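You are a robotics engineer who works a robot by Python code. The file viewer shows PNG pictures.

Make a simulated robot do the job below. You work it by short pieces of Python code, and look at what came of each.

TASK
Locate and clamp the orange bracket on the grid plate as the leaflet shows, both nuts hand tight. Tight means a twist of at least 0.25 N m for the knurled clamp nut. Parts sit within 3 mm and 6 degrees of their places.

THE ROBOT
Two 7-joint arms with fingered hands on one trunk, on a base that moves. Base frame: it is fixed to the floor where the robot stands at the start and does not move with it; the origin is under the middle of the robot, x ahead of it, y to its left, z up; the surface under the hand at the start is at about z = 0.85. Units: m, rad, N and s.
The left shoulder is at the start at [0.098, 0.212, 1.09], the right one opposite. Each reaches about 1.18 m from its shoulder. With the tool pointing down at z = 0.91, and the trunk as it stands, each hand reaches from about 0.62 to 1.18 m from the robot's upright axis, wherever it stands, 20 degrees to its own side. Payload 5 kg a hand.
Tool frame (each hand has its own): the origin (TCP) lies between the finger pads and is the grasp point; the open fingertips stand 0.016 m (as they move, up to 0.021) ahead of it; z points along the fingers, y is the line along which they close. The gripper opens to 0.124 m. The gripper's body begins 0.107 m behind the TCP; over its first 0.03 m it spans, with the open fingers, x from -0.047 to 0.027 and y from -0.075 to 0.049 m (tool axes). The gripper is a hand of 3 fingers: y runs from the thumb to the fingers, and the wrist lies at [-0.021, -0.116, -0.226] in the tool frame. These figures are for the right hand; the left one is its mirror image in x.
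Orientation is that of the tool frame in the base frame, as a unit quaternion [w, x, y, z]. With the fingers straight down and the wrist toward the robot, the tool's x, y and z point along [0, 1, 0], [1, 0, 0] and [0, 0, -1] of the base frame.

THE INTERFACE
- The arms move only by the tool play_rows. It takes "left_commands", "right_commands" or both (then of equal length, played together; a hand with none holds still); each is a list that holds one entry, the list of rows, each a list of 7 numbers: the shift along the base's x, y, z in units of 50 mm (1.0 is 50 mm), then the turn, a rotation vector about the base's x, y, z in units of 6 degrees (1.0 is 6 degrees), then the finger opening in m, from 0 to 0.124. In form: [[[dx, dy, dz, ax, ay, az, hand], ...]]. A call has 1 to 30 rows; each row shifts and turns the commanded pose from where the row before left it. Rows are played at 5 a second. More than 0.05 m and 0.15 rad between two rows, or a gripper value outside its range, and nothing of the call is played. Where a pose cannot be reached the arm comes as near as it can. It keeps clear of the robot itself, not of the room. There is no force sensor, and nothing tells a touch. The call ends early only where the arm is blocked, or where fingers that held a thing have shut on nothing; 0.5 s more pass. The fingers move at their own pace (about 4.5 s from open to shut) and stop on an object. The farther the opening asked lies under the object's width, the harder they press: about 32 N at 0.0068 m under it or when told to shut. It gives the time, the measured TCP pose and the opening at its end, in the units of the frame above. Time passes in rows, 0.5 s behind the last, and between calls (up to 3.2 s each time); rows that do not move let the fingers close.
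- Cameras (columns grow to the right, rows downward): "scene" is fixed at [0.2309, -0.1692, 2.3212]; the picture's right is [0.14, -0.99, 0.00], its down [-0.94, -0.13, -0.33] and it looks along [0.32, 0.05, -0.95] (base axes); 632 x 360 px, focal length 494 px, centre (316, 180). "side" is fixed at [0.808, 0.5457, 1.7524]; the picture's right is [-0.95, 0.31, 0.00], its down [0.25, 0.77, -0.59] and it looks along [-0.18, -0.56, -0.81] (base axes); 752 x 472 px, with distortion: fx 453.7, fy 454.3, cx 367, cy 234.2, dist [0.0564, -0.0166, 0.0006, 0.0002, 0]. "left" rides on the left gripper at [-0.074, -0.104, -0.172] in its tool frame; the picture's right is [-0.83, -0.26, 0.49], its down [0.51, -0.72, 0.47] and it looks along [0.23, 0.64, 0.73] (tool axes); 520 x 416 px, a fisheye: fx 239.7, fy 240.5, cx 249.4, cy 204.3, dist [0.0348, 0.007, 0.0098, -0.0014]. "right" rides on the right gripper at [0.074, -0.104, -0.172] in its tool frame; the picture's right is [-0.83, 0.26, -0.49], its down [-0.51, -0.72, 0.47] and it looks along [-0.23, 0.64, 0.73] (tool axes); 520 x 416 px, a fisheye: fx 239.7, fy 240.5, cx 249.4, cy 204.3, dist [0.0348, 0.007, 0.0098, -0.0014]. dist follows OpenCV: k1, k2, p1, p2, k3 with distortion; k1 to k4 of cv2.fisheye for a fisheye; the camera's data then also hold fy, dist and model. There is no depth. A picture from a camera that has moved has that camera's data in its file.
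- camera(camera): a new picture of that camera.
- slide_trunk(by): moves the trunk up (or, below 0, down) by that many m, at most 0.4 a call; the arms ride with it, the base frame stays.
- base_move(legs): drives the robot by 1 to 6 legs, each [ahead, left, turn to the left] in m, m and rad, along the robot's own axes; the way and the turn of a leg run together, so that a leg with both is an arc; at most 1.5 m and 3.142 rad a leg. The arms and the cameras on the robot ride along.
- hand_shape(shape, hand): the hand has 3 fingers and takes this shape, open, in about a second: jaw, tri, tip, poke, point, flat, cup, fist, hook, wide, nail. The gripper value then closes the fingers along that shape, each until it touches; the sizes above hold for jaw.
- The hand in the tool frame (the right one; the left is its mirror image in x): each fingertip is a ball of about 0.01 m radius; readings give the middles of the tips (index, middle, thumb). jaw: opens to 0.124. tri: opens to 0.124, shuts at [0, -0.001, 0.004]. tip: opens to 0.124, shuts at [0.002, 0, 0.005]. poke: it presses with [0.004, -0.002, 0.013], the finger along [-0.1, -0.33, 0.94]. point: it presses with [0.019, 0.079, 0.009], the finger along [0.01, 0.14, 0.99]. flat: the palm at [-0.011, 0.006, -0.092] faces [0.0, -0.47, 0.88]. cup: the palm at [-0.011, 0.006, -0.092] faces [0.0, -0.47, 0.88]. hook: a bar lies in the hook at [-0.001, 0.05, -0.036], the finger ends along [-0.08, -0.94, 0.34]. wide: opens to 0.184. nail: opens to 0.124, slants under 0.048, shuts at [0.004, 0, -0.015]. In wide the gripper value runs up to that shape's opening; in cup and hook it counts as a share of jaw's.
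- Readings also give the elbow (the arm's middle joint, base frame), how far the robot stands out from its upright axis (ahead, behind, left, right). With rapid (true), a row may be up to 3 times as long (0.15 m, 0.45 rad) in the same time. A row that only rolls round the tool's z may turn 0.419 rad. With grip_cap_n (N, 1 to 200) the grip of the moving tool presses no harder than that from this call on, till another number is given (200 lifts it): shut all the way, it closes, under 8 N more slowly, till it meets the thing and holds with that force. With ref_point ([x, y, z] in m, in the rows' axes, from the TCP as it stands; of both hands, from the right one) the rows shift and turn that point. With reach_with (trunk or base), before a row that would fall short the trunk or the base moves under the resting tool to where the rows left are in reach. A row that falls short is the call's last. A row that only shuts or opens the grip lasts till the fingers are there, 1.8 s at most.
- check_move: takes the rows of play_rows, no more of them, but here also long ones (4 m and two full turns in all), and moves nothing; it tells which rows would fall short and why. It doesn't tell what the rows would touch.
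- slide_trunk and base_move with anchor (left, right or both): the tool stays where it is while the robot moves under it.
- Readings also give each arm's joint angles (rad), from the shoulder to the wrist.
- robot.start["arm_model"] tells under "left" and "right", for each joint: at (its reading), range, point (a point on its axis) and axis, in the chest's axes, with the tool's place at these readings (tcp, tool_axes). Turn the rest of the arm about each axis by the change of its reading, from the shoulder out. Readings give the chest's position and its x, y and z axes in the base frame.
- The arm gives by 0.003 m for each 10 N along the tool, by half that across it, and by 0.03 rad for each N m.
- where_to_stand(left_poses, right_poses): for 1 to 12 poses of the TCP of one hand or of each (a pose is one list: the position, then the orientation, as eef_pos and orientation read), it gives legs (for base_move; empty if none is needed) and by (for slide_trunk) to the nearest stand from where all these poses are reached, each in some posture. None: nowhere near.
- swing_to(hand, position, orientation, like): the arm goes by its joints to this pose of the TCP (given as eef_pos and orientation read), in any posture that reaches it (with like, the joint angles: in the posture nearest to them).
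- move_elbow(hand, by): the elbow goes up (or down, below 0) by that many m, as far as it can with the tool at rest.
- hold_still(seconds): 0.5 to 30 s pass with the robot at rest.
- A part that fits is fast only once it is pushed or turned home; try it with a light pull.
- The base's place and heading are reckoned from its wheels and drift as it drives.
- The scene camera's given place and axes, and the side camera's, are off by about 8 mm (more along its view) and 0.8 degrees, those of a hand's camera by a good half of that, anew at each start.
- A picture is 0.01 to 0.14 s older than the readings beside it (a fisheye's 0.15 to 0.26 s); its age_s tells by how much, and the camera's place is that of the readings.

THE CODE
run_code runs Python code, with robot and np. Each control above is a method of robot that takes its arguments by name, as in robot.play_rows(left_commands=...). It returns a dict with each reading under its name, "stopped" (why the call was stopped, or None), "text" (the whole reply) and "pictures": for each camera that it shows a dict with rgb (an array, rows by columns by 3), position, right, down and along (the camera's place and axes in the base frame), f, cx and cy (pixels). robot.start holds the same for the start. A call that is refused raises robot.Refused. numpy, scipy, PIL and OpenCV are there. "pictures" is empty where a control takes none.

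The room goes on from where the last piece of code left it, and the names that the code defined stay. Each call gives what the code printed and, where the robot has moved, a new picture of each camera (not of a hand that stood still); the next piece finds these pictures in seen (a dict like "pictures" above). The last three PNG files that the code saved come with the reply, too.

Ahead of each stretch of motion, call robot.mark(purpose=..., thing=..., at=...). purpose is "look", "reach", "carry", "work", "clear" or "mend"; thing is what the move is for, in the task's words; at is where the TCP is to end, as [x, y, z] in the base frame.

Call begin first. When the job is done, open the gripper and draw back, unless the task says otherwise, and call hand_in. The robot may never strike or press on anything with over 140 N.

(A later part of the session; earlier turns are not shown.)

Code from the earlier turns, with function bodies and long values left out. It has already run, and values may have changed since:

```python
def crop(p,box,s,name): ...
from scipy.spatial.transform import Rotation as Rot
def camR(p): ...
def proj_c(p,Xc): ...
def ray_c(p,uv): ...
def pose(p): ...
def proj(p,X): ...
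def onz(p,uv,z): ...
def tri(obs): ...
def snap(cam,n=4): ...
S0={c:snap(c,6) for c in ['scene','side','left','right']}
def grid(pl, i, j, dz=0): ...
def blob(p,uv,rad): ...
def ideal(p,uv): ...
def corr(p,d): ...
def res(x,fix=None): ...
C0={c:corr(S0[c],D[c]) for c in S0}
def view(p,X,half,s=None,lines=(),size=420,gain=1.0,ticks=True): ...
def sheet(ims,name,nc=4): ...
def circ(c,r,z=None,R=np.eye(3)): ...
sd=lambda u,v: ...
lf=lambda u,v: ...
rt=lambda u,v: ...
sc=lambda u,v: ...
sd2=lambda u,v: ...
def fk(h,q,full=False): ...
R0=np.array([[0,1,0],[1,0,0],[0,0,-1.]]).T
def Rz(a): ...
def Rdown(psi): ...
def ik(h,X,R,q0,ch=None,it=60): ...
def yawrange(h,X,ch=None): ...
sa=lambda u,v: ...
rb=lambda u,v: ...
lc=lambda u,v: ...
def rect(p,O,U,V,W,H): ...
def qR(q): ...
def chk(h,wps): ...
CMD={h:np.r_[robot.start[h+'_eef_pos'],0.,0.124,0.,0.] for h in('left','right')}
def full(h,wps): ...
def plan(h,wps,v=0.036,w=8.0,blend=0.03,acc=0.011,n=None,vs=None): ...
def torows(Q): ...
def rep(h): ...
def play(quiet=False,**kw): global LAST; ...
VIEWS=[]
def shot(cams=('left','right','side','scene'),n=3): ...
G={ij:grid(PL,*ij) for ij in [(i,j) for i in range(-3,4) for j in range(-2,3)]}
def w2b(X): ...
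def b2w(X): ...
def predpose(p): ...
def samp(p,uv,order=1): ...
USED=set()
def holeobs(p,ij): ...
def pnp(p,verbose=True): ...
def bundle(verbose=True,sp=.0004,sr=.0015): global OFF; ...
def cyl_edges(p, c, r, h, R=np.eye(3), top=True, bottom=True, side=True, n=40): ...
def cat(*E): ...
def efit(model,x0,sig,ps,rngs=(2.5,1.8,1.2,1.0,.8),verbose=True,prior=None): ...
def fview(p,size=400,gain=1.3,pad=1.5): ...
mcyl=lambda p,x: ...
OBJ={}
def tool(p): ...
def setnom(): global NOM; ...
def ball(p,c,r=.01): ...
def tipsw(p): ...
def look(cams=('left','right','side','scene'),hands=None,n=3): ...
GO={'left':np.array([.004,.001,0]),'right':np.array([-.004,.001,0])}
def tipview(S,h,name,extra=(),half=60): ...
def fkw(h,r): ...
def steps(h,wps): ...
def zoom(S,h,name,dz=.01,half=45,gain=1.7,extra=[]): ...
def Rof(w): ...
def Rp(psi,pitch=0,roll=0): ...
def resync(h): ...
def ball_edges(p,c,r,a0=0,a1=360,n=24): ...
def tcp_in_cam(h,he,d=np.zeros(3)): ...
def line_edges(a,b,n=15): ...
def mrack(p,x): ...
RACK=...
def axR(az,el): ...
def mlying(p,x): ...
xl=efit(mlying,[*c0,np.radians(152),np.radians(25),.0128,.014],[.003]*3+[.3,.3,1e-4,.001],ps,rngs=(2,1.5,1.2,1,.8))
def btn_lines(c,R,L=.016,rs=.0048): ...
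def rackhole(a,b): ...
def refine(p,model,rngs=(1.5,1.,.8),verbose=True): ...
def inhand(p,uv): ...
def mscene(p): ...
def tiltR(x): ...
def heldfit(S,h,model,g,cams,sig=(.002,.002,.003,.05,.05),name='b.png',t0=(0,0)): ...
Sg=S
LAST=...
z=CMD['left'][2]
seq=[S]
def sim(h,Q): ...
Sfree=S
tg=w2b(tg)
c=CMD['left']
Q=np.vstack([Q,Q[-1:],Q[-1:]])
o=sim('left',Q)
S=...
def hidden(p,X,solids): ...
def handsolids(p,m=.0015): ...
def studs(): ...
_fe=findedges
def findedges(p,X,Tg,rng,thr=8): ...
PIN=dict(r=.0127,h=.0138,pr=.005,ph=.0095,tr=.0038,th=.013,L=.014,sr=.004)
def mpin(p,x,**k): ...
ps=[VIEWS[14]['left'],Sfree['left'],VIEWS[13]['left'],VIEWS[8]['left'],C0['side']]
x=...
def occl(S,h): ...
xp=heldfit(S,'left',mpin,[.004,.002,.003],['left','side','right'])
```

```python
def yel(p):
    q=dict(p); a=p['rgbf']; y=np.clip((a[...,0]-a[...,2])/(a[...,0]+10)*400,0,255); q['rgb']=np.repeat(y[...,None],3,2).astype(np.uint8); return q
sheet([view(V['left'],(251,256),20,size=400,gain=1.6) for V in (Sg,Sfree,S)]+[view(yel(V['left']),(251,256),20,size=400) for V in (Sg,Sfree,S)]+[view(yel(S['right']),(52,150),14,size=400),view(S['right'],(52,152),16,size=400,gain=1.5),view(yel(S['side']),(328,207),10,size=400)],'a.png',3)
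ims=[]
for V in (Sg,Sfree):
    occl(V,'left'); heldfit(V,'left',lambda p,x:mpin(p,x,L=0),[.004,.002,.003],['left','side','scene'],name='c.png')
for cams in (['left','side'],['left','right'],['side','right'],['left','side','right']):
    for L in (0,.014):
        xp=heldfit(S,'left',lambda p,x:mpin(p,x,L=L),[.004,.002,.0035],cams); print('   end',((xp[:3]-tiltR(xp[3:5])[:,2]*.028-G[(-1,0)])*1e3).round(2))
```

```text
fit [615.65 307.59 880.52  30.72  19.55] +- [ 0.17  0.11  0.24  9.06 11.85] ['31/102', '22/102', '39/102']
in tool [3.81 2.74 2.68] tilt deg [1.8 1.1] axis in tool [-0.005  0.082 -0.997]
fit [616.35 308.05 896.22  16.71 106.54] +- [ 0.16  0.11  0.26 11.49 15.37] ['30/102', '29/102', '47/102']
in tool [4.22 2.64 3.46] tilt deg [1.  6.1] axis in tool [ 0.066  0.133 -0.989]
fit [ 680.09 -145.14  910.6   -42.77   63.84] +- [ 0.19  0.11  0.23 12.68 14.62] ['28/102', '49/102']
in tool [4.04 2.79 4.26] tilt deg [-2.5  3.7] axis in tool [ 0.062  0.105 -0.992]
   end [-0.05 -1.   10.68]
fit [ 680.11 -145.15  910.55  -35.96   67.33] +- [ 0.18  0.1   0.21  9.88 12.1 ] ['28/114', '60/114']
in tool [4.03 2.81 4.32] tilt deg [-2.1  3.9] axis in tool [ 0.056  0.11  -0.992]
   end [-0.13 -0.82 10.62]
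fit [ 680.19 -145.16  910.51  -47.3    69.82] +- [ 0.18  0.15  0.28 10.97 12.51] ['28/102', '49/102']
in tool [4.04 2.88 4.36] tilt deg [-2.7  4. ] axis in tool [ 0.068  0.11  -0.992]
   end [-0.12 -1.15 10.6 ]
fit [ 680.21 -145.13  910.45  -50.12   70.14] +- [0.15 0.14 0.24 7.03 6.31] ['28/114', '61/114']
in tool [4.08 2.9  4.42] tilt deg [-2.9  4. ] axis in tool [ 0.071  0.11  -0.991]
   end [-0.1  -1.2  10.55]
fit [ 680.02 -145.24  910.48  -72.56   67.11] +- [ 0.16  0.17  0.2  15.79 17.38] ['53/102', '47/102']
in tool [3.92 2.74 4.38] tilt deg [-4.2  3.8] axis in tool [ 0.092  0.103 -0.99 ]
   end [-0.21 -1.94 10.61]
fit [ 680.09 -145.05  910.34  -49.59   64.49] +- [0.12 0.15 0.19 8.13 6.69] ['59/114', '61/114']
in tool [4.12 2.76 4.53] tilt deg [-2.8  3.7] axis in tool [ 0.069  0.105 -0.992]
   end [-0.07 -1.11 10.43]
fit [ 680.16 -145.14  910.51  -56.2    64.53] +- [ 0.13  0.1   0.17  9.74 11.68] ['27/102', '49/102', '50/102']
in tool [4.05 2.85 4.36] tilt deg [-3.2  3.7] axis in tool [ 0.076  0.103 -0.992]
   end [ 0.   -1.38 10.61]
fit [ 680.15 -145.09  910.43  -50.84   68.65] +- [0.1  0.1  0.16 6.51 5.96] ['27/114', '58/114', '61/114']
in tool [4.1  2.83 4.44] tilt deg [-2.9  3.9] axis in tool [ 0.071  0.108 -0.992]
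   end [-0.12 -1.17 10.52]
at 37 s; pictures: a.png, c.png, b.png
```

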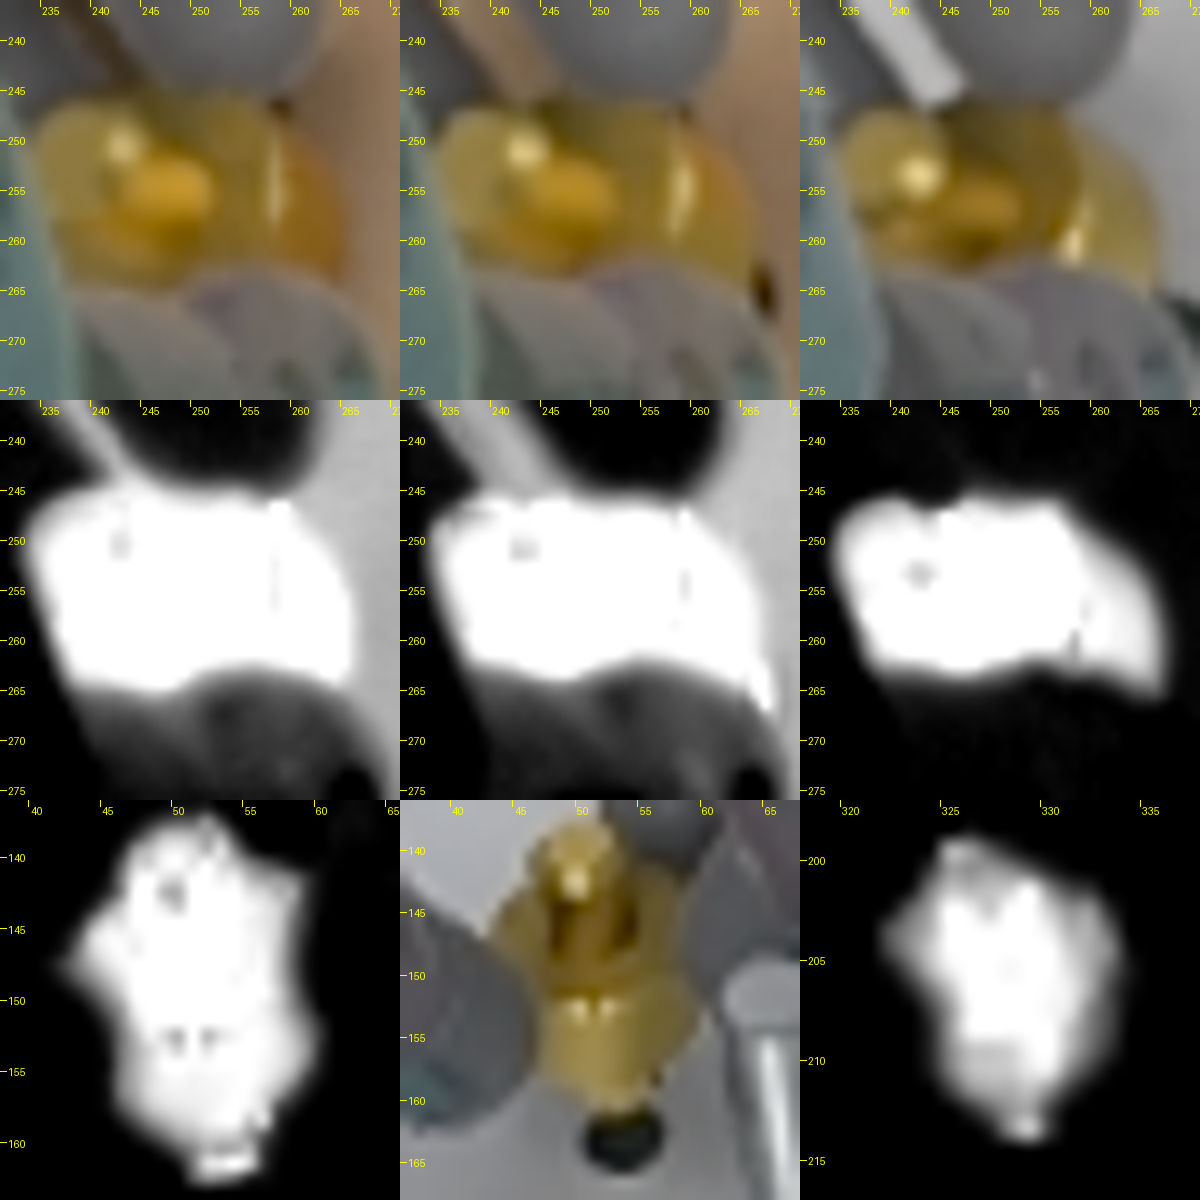

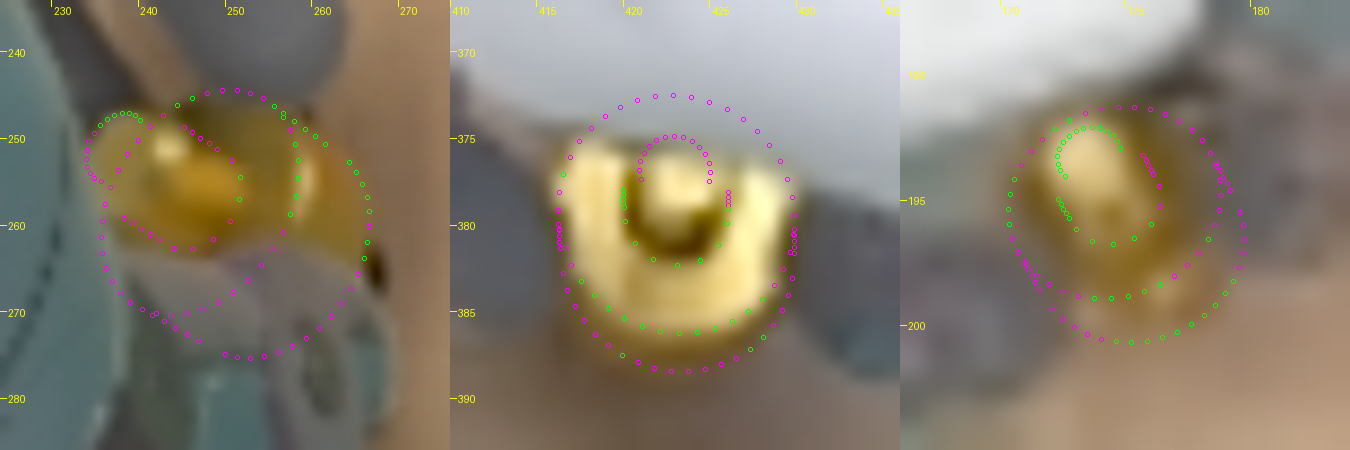

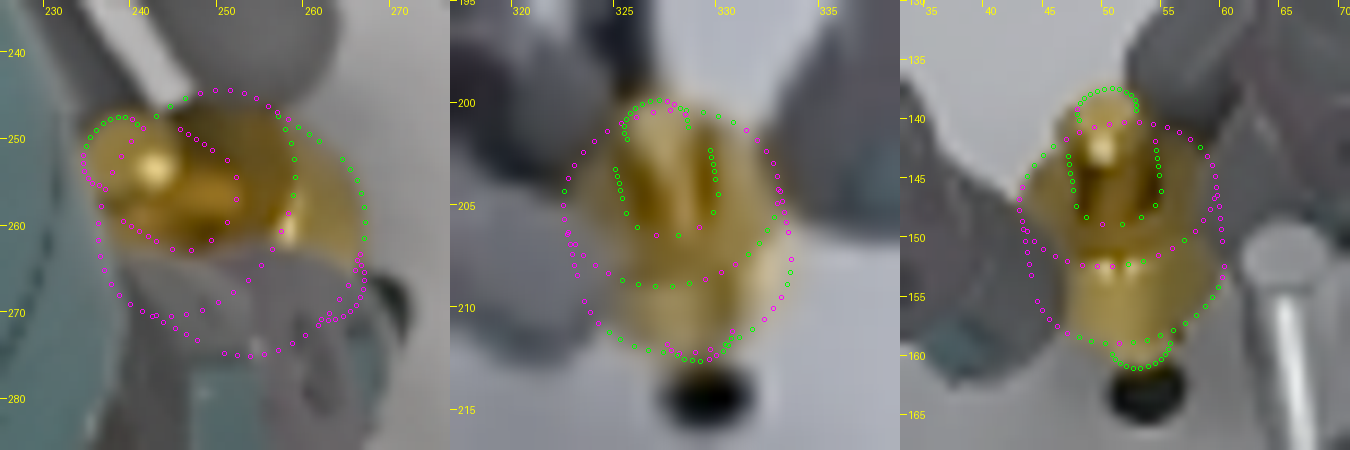

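```python
def aim(S,h,pt,target,dR=np.eye(3)):
    # move so that held point pt (picture world) goes to target, turning by dR about it
    X,R=tool(S[h]); c=S[h]['cmd']; Xn=np.array(target)+dR@(X-pt); Rn=dR@Rof(c)
    e=Rot.from_matrix(R0.T@Rn).as_euler('ZXY',degrees=True); psi=-e[0]; psi+=360*np.round((c[3]-psi)/360)
    return [*(c[:3]+Xn-X),psi,None,-e[1],e[2]]
def rest(Q,n=2): return np.vstack([Q]+[Q[-1:]]*n)
end=xp[:3]-tiltR(xp[3:5]*.85)[:,2]*.028
w=aim(S,'left',end,G[(-1,0)]+[0,0,.002],tiltR(-xp[3:5]*.85)); print(w)
play(left=rest(plan('left',[w],v=.005,acc=.003),1))
S=look(); occl(S,'left')
xp=heldfit(S,'left',lambda p,x:mpin(p,x,L=0),[.004,.0028,.0044],['left','side','right']); print('   end',((xp[:3]-tiltR(xp[3:5])[:,2]*.028-G[(-1,0)])*1e3).round(2),'top',(xp[:3]-G[(-1,0)])*1e3)
```

```text
[np.float64(0.6737467148057491), np.float64(-0.14939833061900082), np.float64(0.907443156420475), np.float64(-12.228022718531554), None, np.float64(5.550035969370801), np.float64(3.1303597364219833)]
rows 7 t 38.5
left cmd [  0.6737  -0.1494   0.9074 -12.228    0.       5.55     3.1304] err mm [-0.5  0.1  2. ] deg [ 0.21 -0.18  0.21] open 0.0187 
  tips [[-0.0094, 0.0175, 0.0053], [0.0161, 0.0205, 0.0046], [-0.0015, -0.0167, 0.0033]] q [ 1.99  0.28 -1.29  2.02  0.72 -1.77  1.28] elbow [0.5576, 0.3133, 1.0042] chest [0.0827, -0.0002, 1.102]
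left holes 17 / 17 rad 5.68 med px 0.053 d mm [ 1.97  1.12 -0.39] mrad [-2.9  6.8 -3.2]
  tool W [ 0.6743 -0.1489  0.9061] minus cmd mm [0.95 0.35 2.44] deg [-0.02  0.1   0.2 ]
right holes 12 / 12 rad 5.69 med px 0.046 d mm [-0.58 -0.64 -1.96] mrad [ 1.9 -0.7  0.5]
  tool W [ 0.6646 -0.4402  1.0374] minus cmd mm [-0.14 -0.38  1.12] deg [-0.08 -0.3  -0.3 ]
fit [ 677.89 -145.52  903.06    3.61   29.35] +- [ 0.14  0.09  0.17  8.09 10.68] ['27/102', '51/102', '43/102']
in tool [3.83 2.47 3.54] tilt deg [0.2 1.7] axis in tool [ 0.056  0.124 -0.991]
   end [-1.29 -0.09  3.06] top [-0.4659 -0.1898 31.0507]
at 38 s; pictures: scene, left, side, b.png
```

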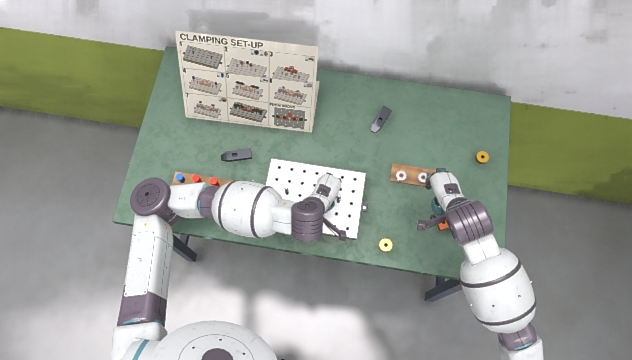

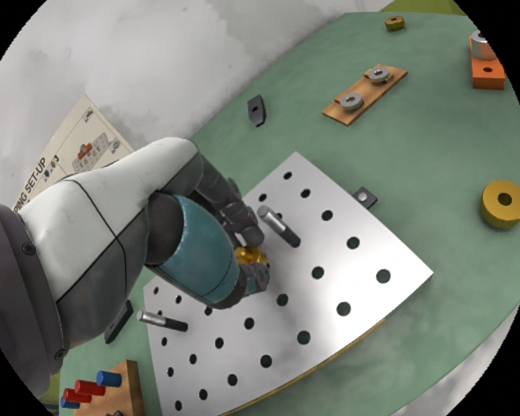

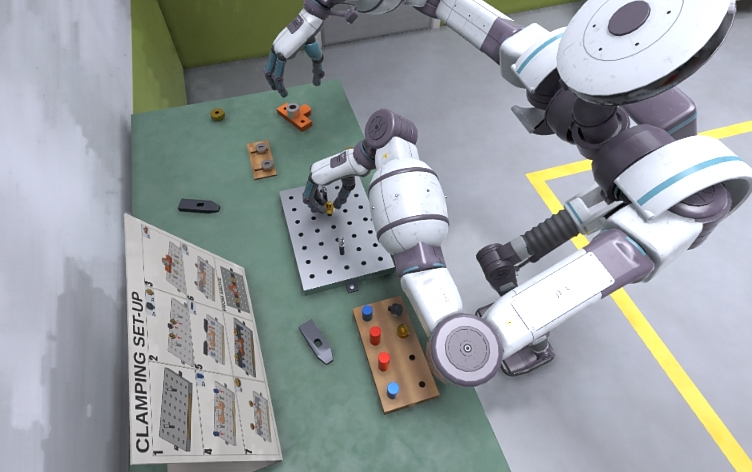

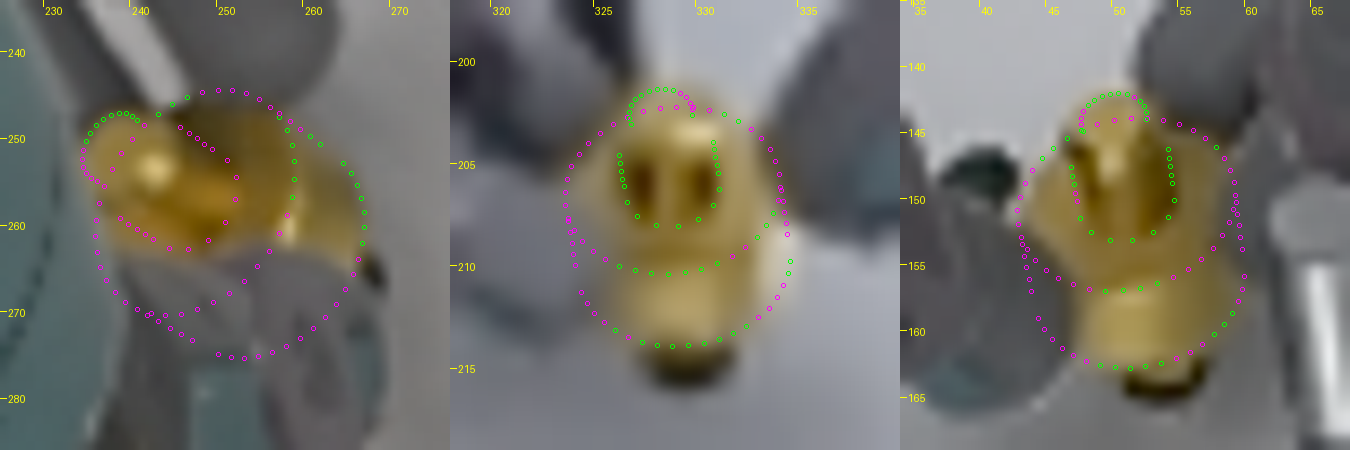

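```python
c=CMD['left'].copy()
play(left=steps('left',[(c[0]+.0007,c[1]+.0001,c[2]-.001)]+[(None,None,c[2]-d) for d in (.003,.0055,.0085,.0115,.0145,.016,.016)]))
S=look(); occl(S,'left')
xp=heldfit(S,'left',lambda p,x:mpin(p,x,L=0),[.004,.0028,.004],['left','side','right']); print('top',(xp[:3]-G[(-1,0)])*1e3)
```

```text
rows 8 t 40.2
left cmd [  0.6744  -0.1493   0.8914 -12.228    0.       5.55     3.1304] err mm [-0.1  0.1  2.1] deg [ 0.23 -0.02  0.21] open 0.0187 
  tips [[-0.0094, 0.0175, 0.0053], [0.0161, 0.0205, 0.0046], [-0.0007, -0.018, 0.0028]] q [ 1.97  0.29 -1.31  2.02  0.69 -1.75  1.28] elbow [0.5573, 0.3142, 0.9929] chest [0.0823, -0.0001, 1.102]
left holes 15 / 15 rad 5.66 med px 0.049 d mm [0.93 0.06 0.25] mrad [ 0.  -2.   2.1]
  tool W [ 0.6747 -0.149   0.8905] minus cmd mm [0.59 0.13 2.78] deg [ 0.36 -0.1   0.27]
right holes 9 / 9 rad 5.73 med px 0.06 d mm [-0.34 -0.76 -2.57] mrad [ 2.2 -0.7  1.1]
  tool W [ 0.6644 -0.4402  1.0371] minus cmd mm [-0.3  -0.36  0.87] deg [-0.05 -0.35 -0.33]
fit [ 678.4  -145.24  886.65  -23.45   21.36] +- [ 0.11  0.11  0.17 11.23 11.85] ['21/102', '63/102', '53/102']
in tool [4.18 2.48 4.35] tilt deg [-1.3  1.2] axis in tool [ 0.088  0.113 -0.99 ]
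top [ 0.0504  0.0904 14.6455]
at 40 s; pictures: scene, left, side, b.png
```

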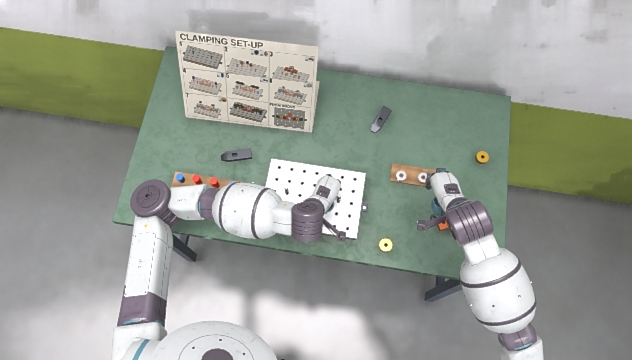

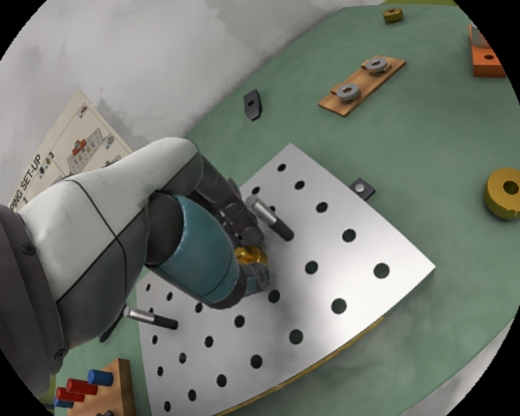

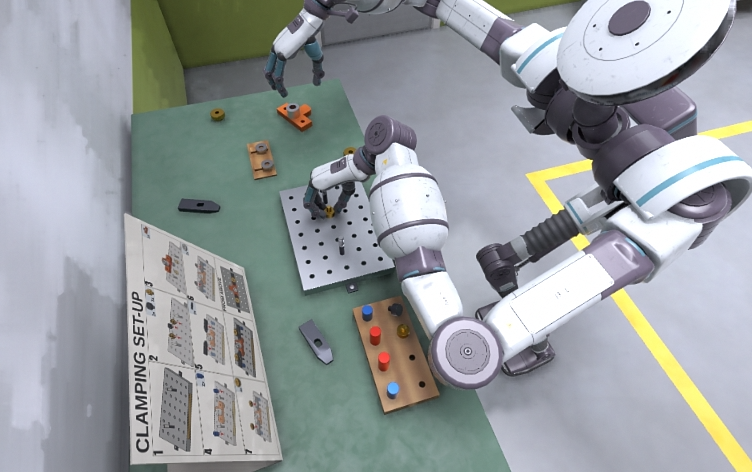

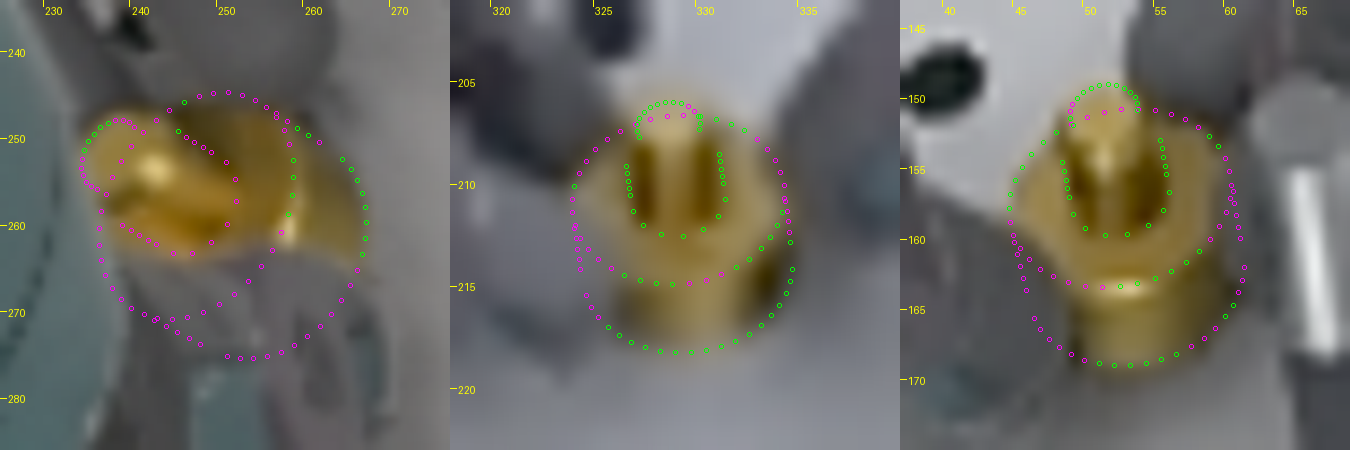

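```python
USED.add((-1,0))
def caplines(p,so):
    out=[]
    for s in so: out+=[ball(p,s[1],s[3]),ball(p,s[2],s[3])]
    return out
V=VIEWS[-3]; so=handsolids(V['left'],0); X=tool(V['left'])[0]+[0,0,.05]
sheet([view(V[c],X,hf,size=700,gain=1.5,lines=caplines(V[c],so)) for c,hf in(('side',45),('right',70))],'a.png',2)
def mbtn(p,x,L=.0135):
    R=axR(x[3],x[4]); a=R[:,2]; c=np.array(x[:3]); p['self']=[('cyl',c-a*.0003,c-a*.0132,.0125)]
    return cat(cyl_edges(p,c,.0128,.0135,R=R),cyl_edges(p,c-a*.0135,.0046,L,R=R,top=False,n=20))
ps=[VIEWS[14]['left'],VIEWS[14]['side'],VIEWS[14]['scene'],Sfree['left'],VIEWS[13]['left']]
VIEWS[13]['left']['occ']=handsolids(VIEWS[13]['left'])
xl=efit(mbtn,xl[:5],[.002]*3+[.2,.2],ps,rngs=(1.5,1.2,1,.8)); print(np.degrees(xl[3:5])); sheet([fview(p,400,2,1.6) for p in ps],'b.png',3)
def cylpts(c,r,h,R=np.eye(3)): return np.vstack([circ(np.array(c)-R[:,2]*h*t,r*k,R=R)[::2] for t,k in [(0,.5),(0,1),(.25,1),(.5,1),(.75,1),(1,1)]])
def tipsat(h,g):
    sx=1 if h=='left' else -1; y=(g+.0189)/2; return np.array([[-sx*.0085,y,.005],[sx*.016,y,.005],[0,-y,.0035]])
def solids_at(h,X,R,tips):
    global tool
    t0=tool; tool=lambda p:(X,R)
    try: return handsolids({'cam':h,'tips':tips},0)
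    finally: tool=t0
def clear(so,pts):
    o=[]
    for _,a,b,r in so:
        ab=b-a; t=np.clip((pts-a)@ab/(ab@ab),0,1); o.append((np.linalg.norm(pts-a-t[:,None]*ab,axis=1)-r).min())
    return round(min(o)*1e3,1),int(np.argmin(o))
Rl=axR(*xl[3:5])
OBS={'btn':np.vstack([cylpts(xl[:3],.013,.014,Rl),cylpts(xl[:3]-Rl[:,2]*.014,.005,.014,Rl)]),'redR':cylpts(rackhole(.03,-.0275)+[0,0,.0445],.011,.044),'redL':cylpts(rackhole(.03,.0275)+[0,0,.0445],.011,.044),'blueR':cylpts(OBJ['blueR'][:3],.011,.032),'blueL':cylpts(OBJ['blueL'][:3],.011,.032)}
HP=rackhole(-.03,-.0275); print(HP,OBJ['pinR'])
for psi in (-180,-160,-140,-45,-35,-25,-15,0,15,25,35,45,55):
    R=Rp(psi,2.8); X=HP-R@GO['left']; X[2]=.883; so=solids_at('left',X,R,tipsat('left',.032)); print(psi,{k:clear(so,v) for k,v in OBS.items()})
```

```text
fit [ 606.83  156.34  884.5  2334.91  479.22] +- [ 0.09  0.09  0.11  5.8  10.99] ['60/90', '69/90', '71/90', '59/90', '25/90']
[133.7804  27.4572]
[0.6135 0.198  0.8668] [0.6134 0.198  0.8803 0.0124 0.0142]
-180 {'btn': (np.float64(19.0), 3), 'redR': (np.float64(-4.8), 7), 'redL': (np.float64(24.2), 8), 'blueR': (np.float64(40.9), 7), 'blueL': (np.float64(79.6), 8)}
-160 {'btn': (np.float64(10.0), 3), 'redR': (np.float64(6.8), 7), 'redL': (np.float64(13.4), 8), 'blueR': (np.float64(54.0), 7), 'blueL': (np.float64(65.8), 8)}
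-140 {'btn': (np.float64(1.8), 3), 'redR': (np.float64(21.3), 7), 'redL': (np.float64(12.0), 8), 'blueR': (np.float64(56.2), 3), 'blueL': (np.float64(57.4), 8)}
-45 {'btn': (np.float64(0.1), 0), 'redR': (np.float64(4.8), 4), 'redL': (np.float64(51.2), 4), 'blueR': (np.float64(20.0), 4), 'blueL': (np.float64(102.0), 7)}
-35 {'btn': (np.float64(4.7), 0), 'redR': (np.float64(-2.2), 4), 'redL': (np.float64(45.3), 4), 'blueR': (np.float64(17.8), 1), 'blueL': (np.float64(97.6), 4)}
-25 {'btn': (np.float64(9.3), 0), 'redR': (np.float64(-7.3), 4), 'redL': (np.float64(38.6), 4), 'blueR': (np.float64(17.8), 1), 'blueL': (np.float64(91.7), 4)}
-15 {'btn': (np.float64(13.9), 0), 'redR': (np.float64(-7.9), 4), 'redL': (np.float64(30.9), 4), 'blueR': (np.float64(20.2), 1), 'blueL': (np.float64(85.5), 4)}
0 {'btn': (np.float64(20.7), 0), 'redR': (np.float64(-4.3), 1), 'redL': (np.float64(19.9), 4), 'blueR': (np.float64(27.0), 1), 'blueL': (np.float64(75.0), 4)}
15 {'btn': (np.float64(20.4), 6), 'redR': (np.float64(-7.1), 1), 'redL': (np.float64(12.5), 4), 'blueR': (np.float64(35.2), 1), 'blueL': (np.float64(65.2), 4)}
25 {'btn': (np.float64(15.7), 6), 'redR': (np.float64(-3.9), 1), 'redL': (np.float64(11.0), 4), 'blueR': (np.float64(40.7), 1), 'blueL': (np.float64(60.5), 4)}
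35 {'btn': (np.float64(11.0), 6), 'redR': (np.float64(2.3), 1), 'redL': (np.float64(13.0), 4), 'blueR': (np.float64(46.5), 1), 'blueL': (np.float64(57.6), 4)}
45 {'btn': (np.float64(6.5), 6), 'redR': (np.float64(9.2), 1), 'redL': (np.float64(13.5), 1), 'blueR': (np.float64(52.4), 1), 'blueL': (np.float64(56.9), 4)}
55 {'btn': (np.float64(2.1), 6), 'redR': (np.float64(14.9), 1), 'redL': (np.float64(12.1), 1), 'blueR': (np.float64(54.5), 7), 'blueL': (np.float64(58.5), 4)}
at 40 s; pictures: a.png, b.png
```

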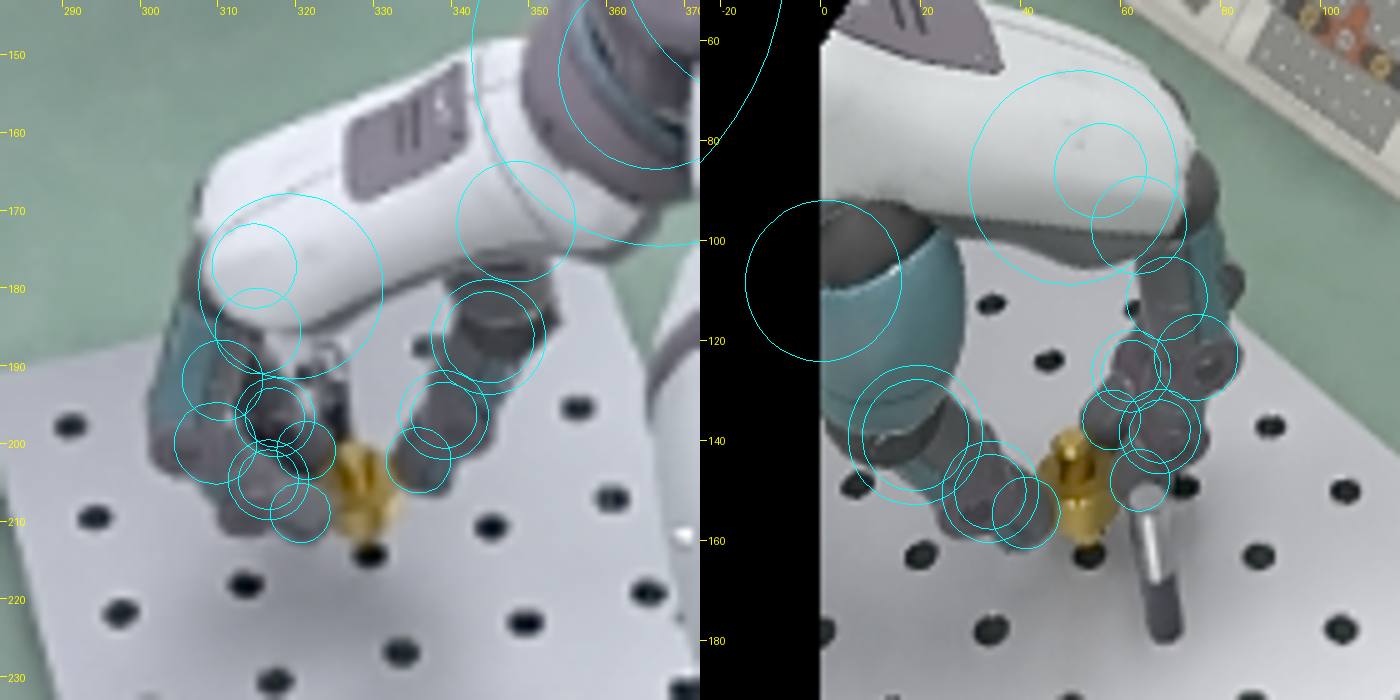

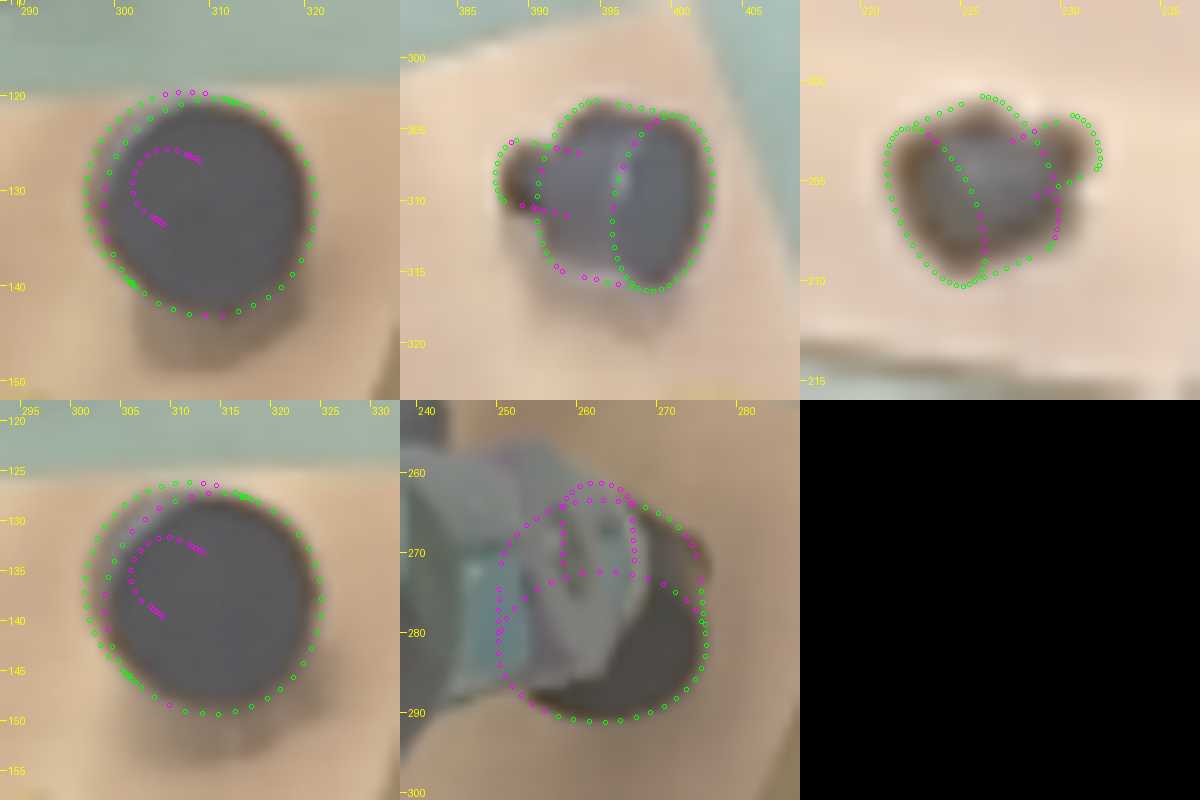

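```python
def handsolids(p,m=.0015):
    X,R=tool(p); sx=1 if p['cam']=='left' else -1; t=p['tips']; w=lambda v:X+R@np.array(v); out=[]
    for k in (0,1):
        a=t[k]; b=a+[[0,.009,-.016],[0,.013,-.012]][k]; c=a+[[sx*.002,.024,-.036],[sx*.002,.033,-.031]][k]; d=np.array([a[0]+sx*.005,[.034,.042][k],-.082])
        out+=[('cap',w(a),w(b),.009+m),('cap',w(b),w(c),.012+m),('cap',w(c),w(d),.012+m)]
    a=t[2]; b=a+[-sx*.002,-.008,-.018]; c=np.array([-sx*.004,a[1]*.6-.028,-.048]); d=np.array([0,-.038,-.1])
    out+=[('cap',w(a),w(b),.01+m),('cap',w(b),w(c),.0135+m),('cap',w(c),w(d),.018+m),('cap',w([sx*.012,.02,-.09]),w([sx*.015,-.08,-.17]),.028),('cap',w([sx*.02,-.08,-.18]),w([sx*.021,-.116,-.226]),.05)]
    return out
def chkQ(h,Q):
    idx=np.unique(np.r_[np.linspace(0,len(Q)-1,min(len(Q),25)).round().astype(int)]); r=robot.check_move(**{h+'_commands':[torows(Q[idx])]}); print(r['text']); return r['text'].startswith('every row')
CMD['left'][2]+=.0017
tg=HP-Rp(45,2.8)@[.004,.0022,.004]; tg[2]=.888; tg=w2b(tg); c=CMD['left'].copy()
Q0=steps('left',[(None,None,None,None,.032)]); CMD['left'][4]=.032
Q=rest(plan('left',[(None,None,.975,-12),(tg[0],tg[1],.975,45,.033,2.8,0),(*tg,)],vs=[.022,.036,.016],blend=[(.025,.04),(.035,.025)],acc=.008),1); CMD['left']=c
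sim('left',Q)
if chkQ('left',Q):
    robot.mark(purpose='clear',thing='brass locating pin',at=[float(c[0]),float(c[1]),.975]); play(left=Q0,quiet=True)
    robot.mark(purpose='reach',thing='second brass locating pin',at=list(map(float,tg))); play(left=Q)
    S=look(hands=['left']); zoom(S,'left','a.png')
```

```text
elbow/wrist/err [[0.556, 0.316, 0.992, 0.542, -0.111, 1.107, 0.0], [0.509, 0.458, 1.121, 0.512, 0.021, 1.192, 0.0], [0.432, 0.554, 1.13, 0.51, 0.119, 1.111, 0.0]] min elbow z 0.992 q [ 2.32  0.87 -1.65  2.35  1.08 -1.95  2.16]
every row is in reach
left fingertips at the last pose, as now bent (base frame): [[0.634, 0.2, 0.887], [0.617, 0.219, 0.887], [0.603, 0.18, 0.887]]
rows 22 t 46.3
left cmd [ 0.615   0.1933  0.8917 45.      0.033   2.8     0.    ] err mm [-0.5 -0.3 -0.1] deg [0.29 0.28 0.45] open 0.0315 
  tips [[-0.0092, 0.0256, 0.0055], [0.0166, 0.0254, 0.0045], [-0.0002, -0.0269, 0.0033]] q [ 2.52  0.84 -1.87  2.35  1.15 -1.83  2.23] elbow [0.4283, 0.5475, 1.1962] chest [0.0827, -0.0001, 1.1014]
left holes 5 / 5 rad 5.83 med px 0.012 d mm [1.72 0.19 0.22] mrad [-0.5 -0.2  0.8]
  tool W [0.6149 0.1943 0.8893] minus cmd mm [0.28 0.88 1.32] deg [0.21 0.39 0.4 ]
at 46 s; pictures: scene, left, side, a.png
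```

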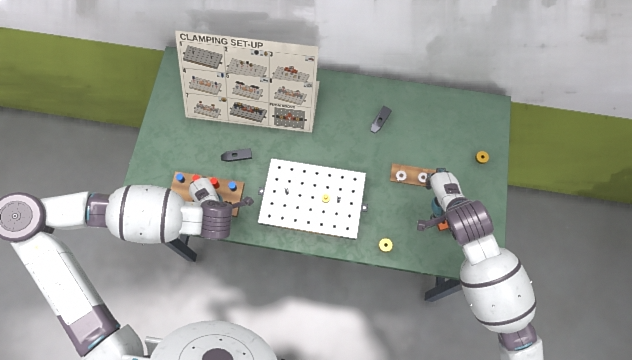

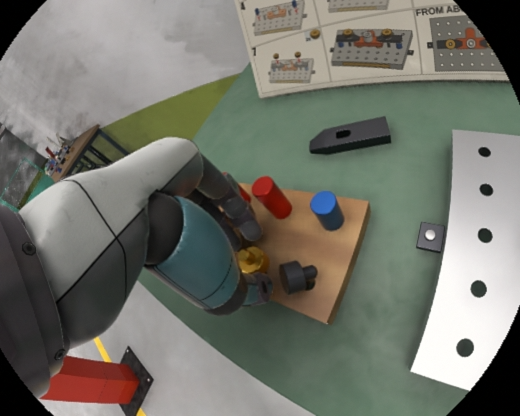

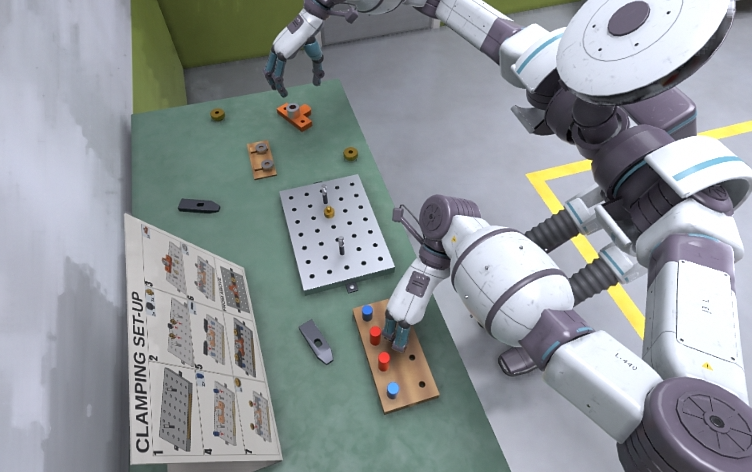

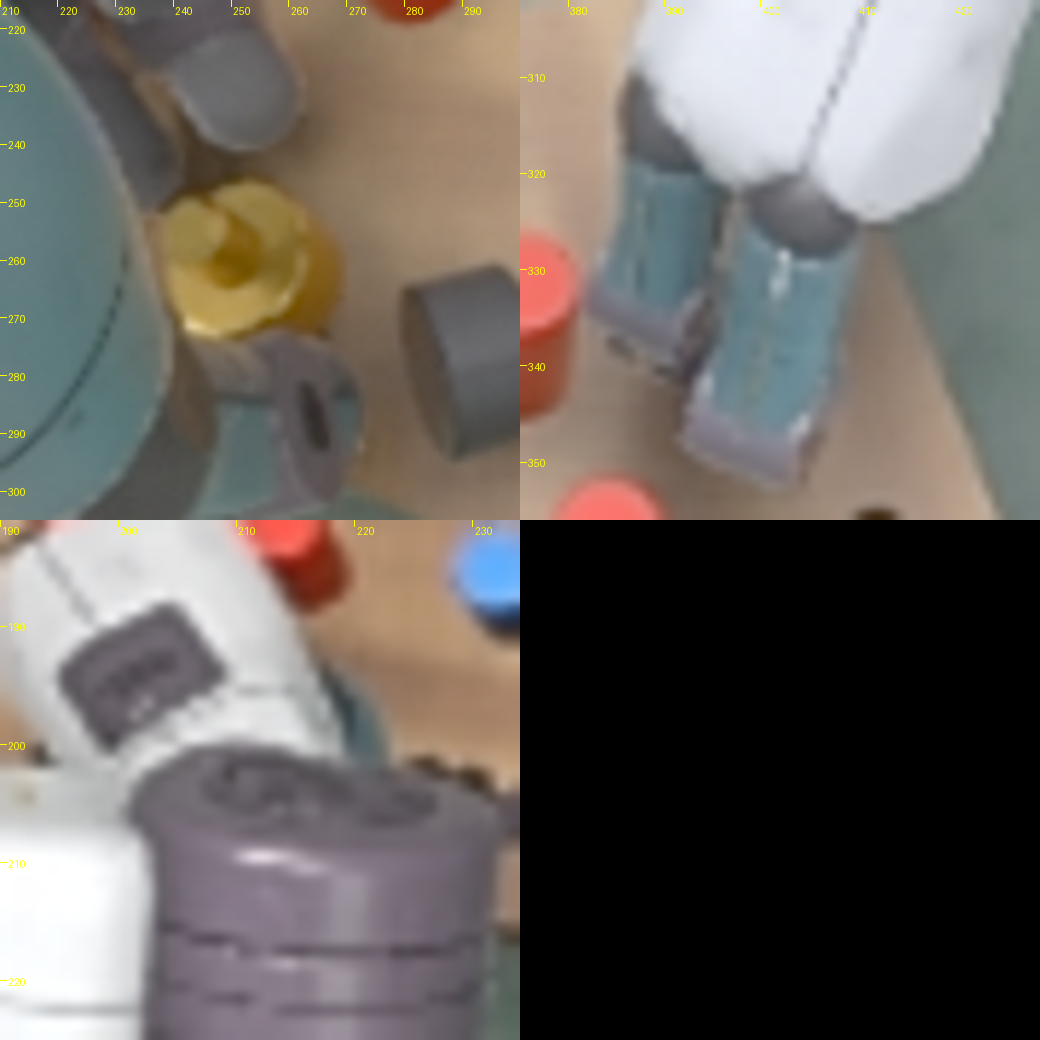

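```python
OBJ['redR']=efit(mcyl,[*rackhole(.03,-.0275)[:2],.911,.0105,.044],[.002]*5,[VIEWS[14]['left'],S0['left'],C0['side'],C0['scene']],rngs=(1.5,1.2,1,.8))
def mscene2(p): return cat(mrack(p,RACK),mcyl(p,OBJ['redR']),mcyl(p,OBJ['blueR']))
refine(S['left'],mscene2); a=fview(S['left'],600,1.3,1.05)
ps=[S['left']]; occl(S,'left')
xp=efit(lambda p,x:mpin(p,[*x,0,0],L=0),[*HP[:2],.8809],[.002]*2+[1e-5],ps,rngs=(1.5,1.2,1,.8)); X,R=tool(S['left']); print('pin in tool',R.T@(np.r_[xp[:2],X[2]-.004]-X),'hole',R.T@(np.r_[HP[:2],X[2]-.004]-X))
sheet([a,fview(S['left'],600),view(S['left'],xl[:3]+[.005,-.01,-.005],26,size=600,gain=2),view(S['left'],(425,60),95,size=600,gain=1.2)],'a.png',2)
Sb=S
```

```text
fit [673.68 197.09 910.95  10.52  43.58] +- [0.1  0.08 0.13 0.05 0.18] ['64/70', '67/70', '68/70', '68/70']
refine [-0.41 -0.14 -0.73  1.98  0.33 -2.37] 142 / 165 tool [0.6149 0.1942 0.8886] minus cmd [0.32 0.72 0.64]
fit [613.72 197.44 880.9 ] +- [0.09 0.12 0.01] ['35/102']
pin in tool [0.0031 0.0013 0.0041] hole [0.0037 0.0015 0.0041]
at 46 s; pictures: a.png
```

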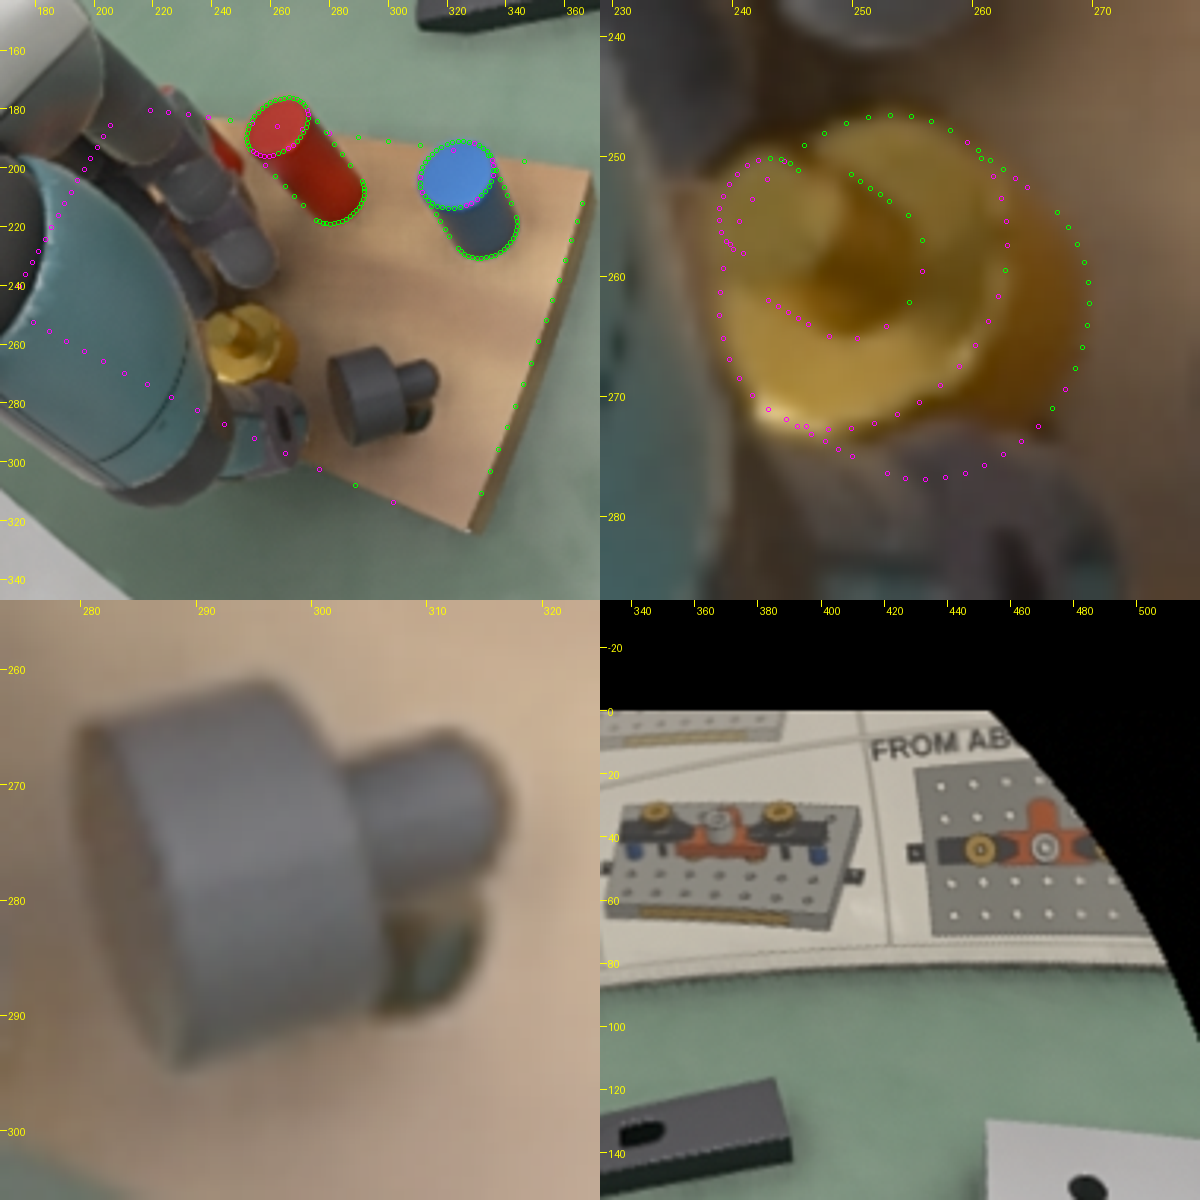

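```python
c=CMD['left'][:3]+[-.0003,-.001,0]
robot.mark(purpose='reach',thing='second brass locating pin',at=[float(c[0]),float(c[1]),float(c[2]-.0072)])
play(left=steps('left',[(c[0],c[1],c[2]-.002),(None,None,c[2]-.005),(None,None,c[2]-.0072),(None,None,None,None,0.)]+[(None,)*5]*4),grip_cap_n=12)
Sg=look(cams=['left']); refine(Sg['left'],mscene2); X,R=tool(Sg['left']); hh=R.T@(np.r_[HP[:2],X[2]-.004]-X); print('hole',hh)
if abs(hh[0]-.004)<.0007 and abs(hh[1]-.0022)<.0007 and X[2]<.8837 and .016<LAST['left_opening']<.024:
    robot.mark(purpose='carry',thing='second brass locating pin',at=[.677,-.069,.893]); z=CMD['left'][2]
    play(left=steps('left',[(None,None,z+d) for d in np.r_[np.arange(.002,.0201,.002),.02]]))
    S=look(hands=['left']); refine(S['left'],mscene2)
sheet([view(V['left'],(251,256),22,size=450,gain=1.6) for V in (Sg,S,Sfree)],'a.png',3)
```

```text
rows 8 t 49.4
left cmd [ 0.6147  0.1923  0.8845 45.      0.      2.8     0.    ] err mm [-0.5 -1.5  2.6] deg [-0.07  0.31  0.44] open 0.0172 
  tips [[-0.0078, 0.0183, 0.0051], [0.0163, 0.0219, 0.0034], [-0.0004, -0.0174, 0.0028]] q [ 2.52  0.84 -1.87  2.35  1.15 -1.82  2.24] elbow [0.4314, 0.544, 1.1863] chest [0.0821, -0.0005, 1.1014]
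left holes 5 / 5 rad 5.84 med px 0.042 d mm [1.4  0.01 0.  ] mrad [-1.8 -0.9  0. ]
  tool W [0.614  0.1919 0.8841] minus cmd mm [-0.29 -0.53  3.29] deg [-0.07  0.32  0.37]
refine [-0.19  0.12 -0.66  1.2   1.48 -1.58] 144 / 164 tool [0.6142 0.1918 0.8833] minus cmd [-0.09 -0.62  2.53]
hole [0.0048 0.0037 0.0042]
at 49 s; pictures: scene, left, side, a.png
```

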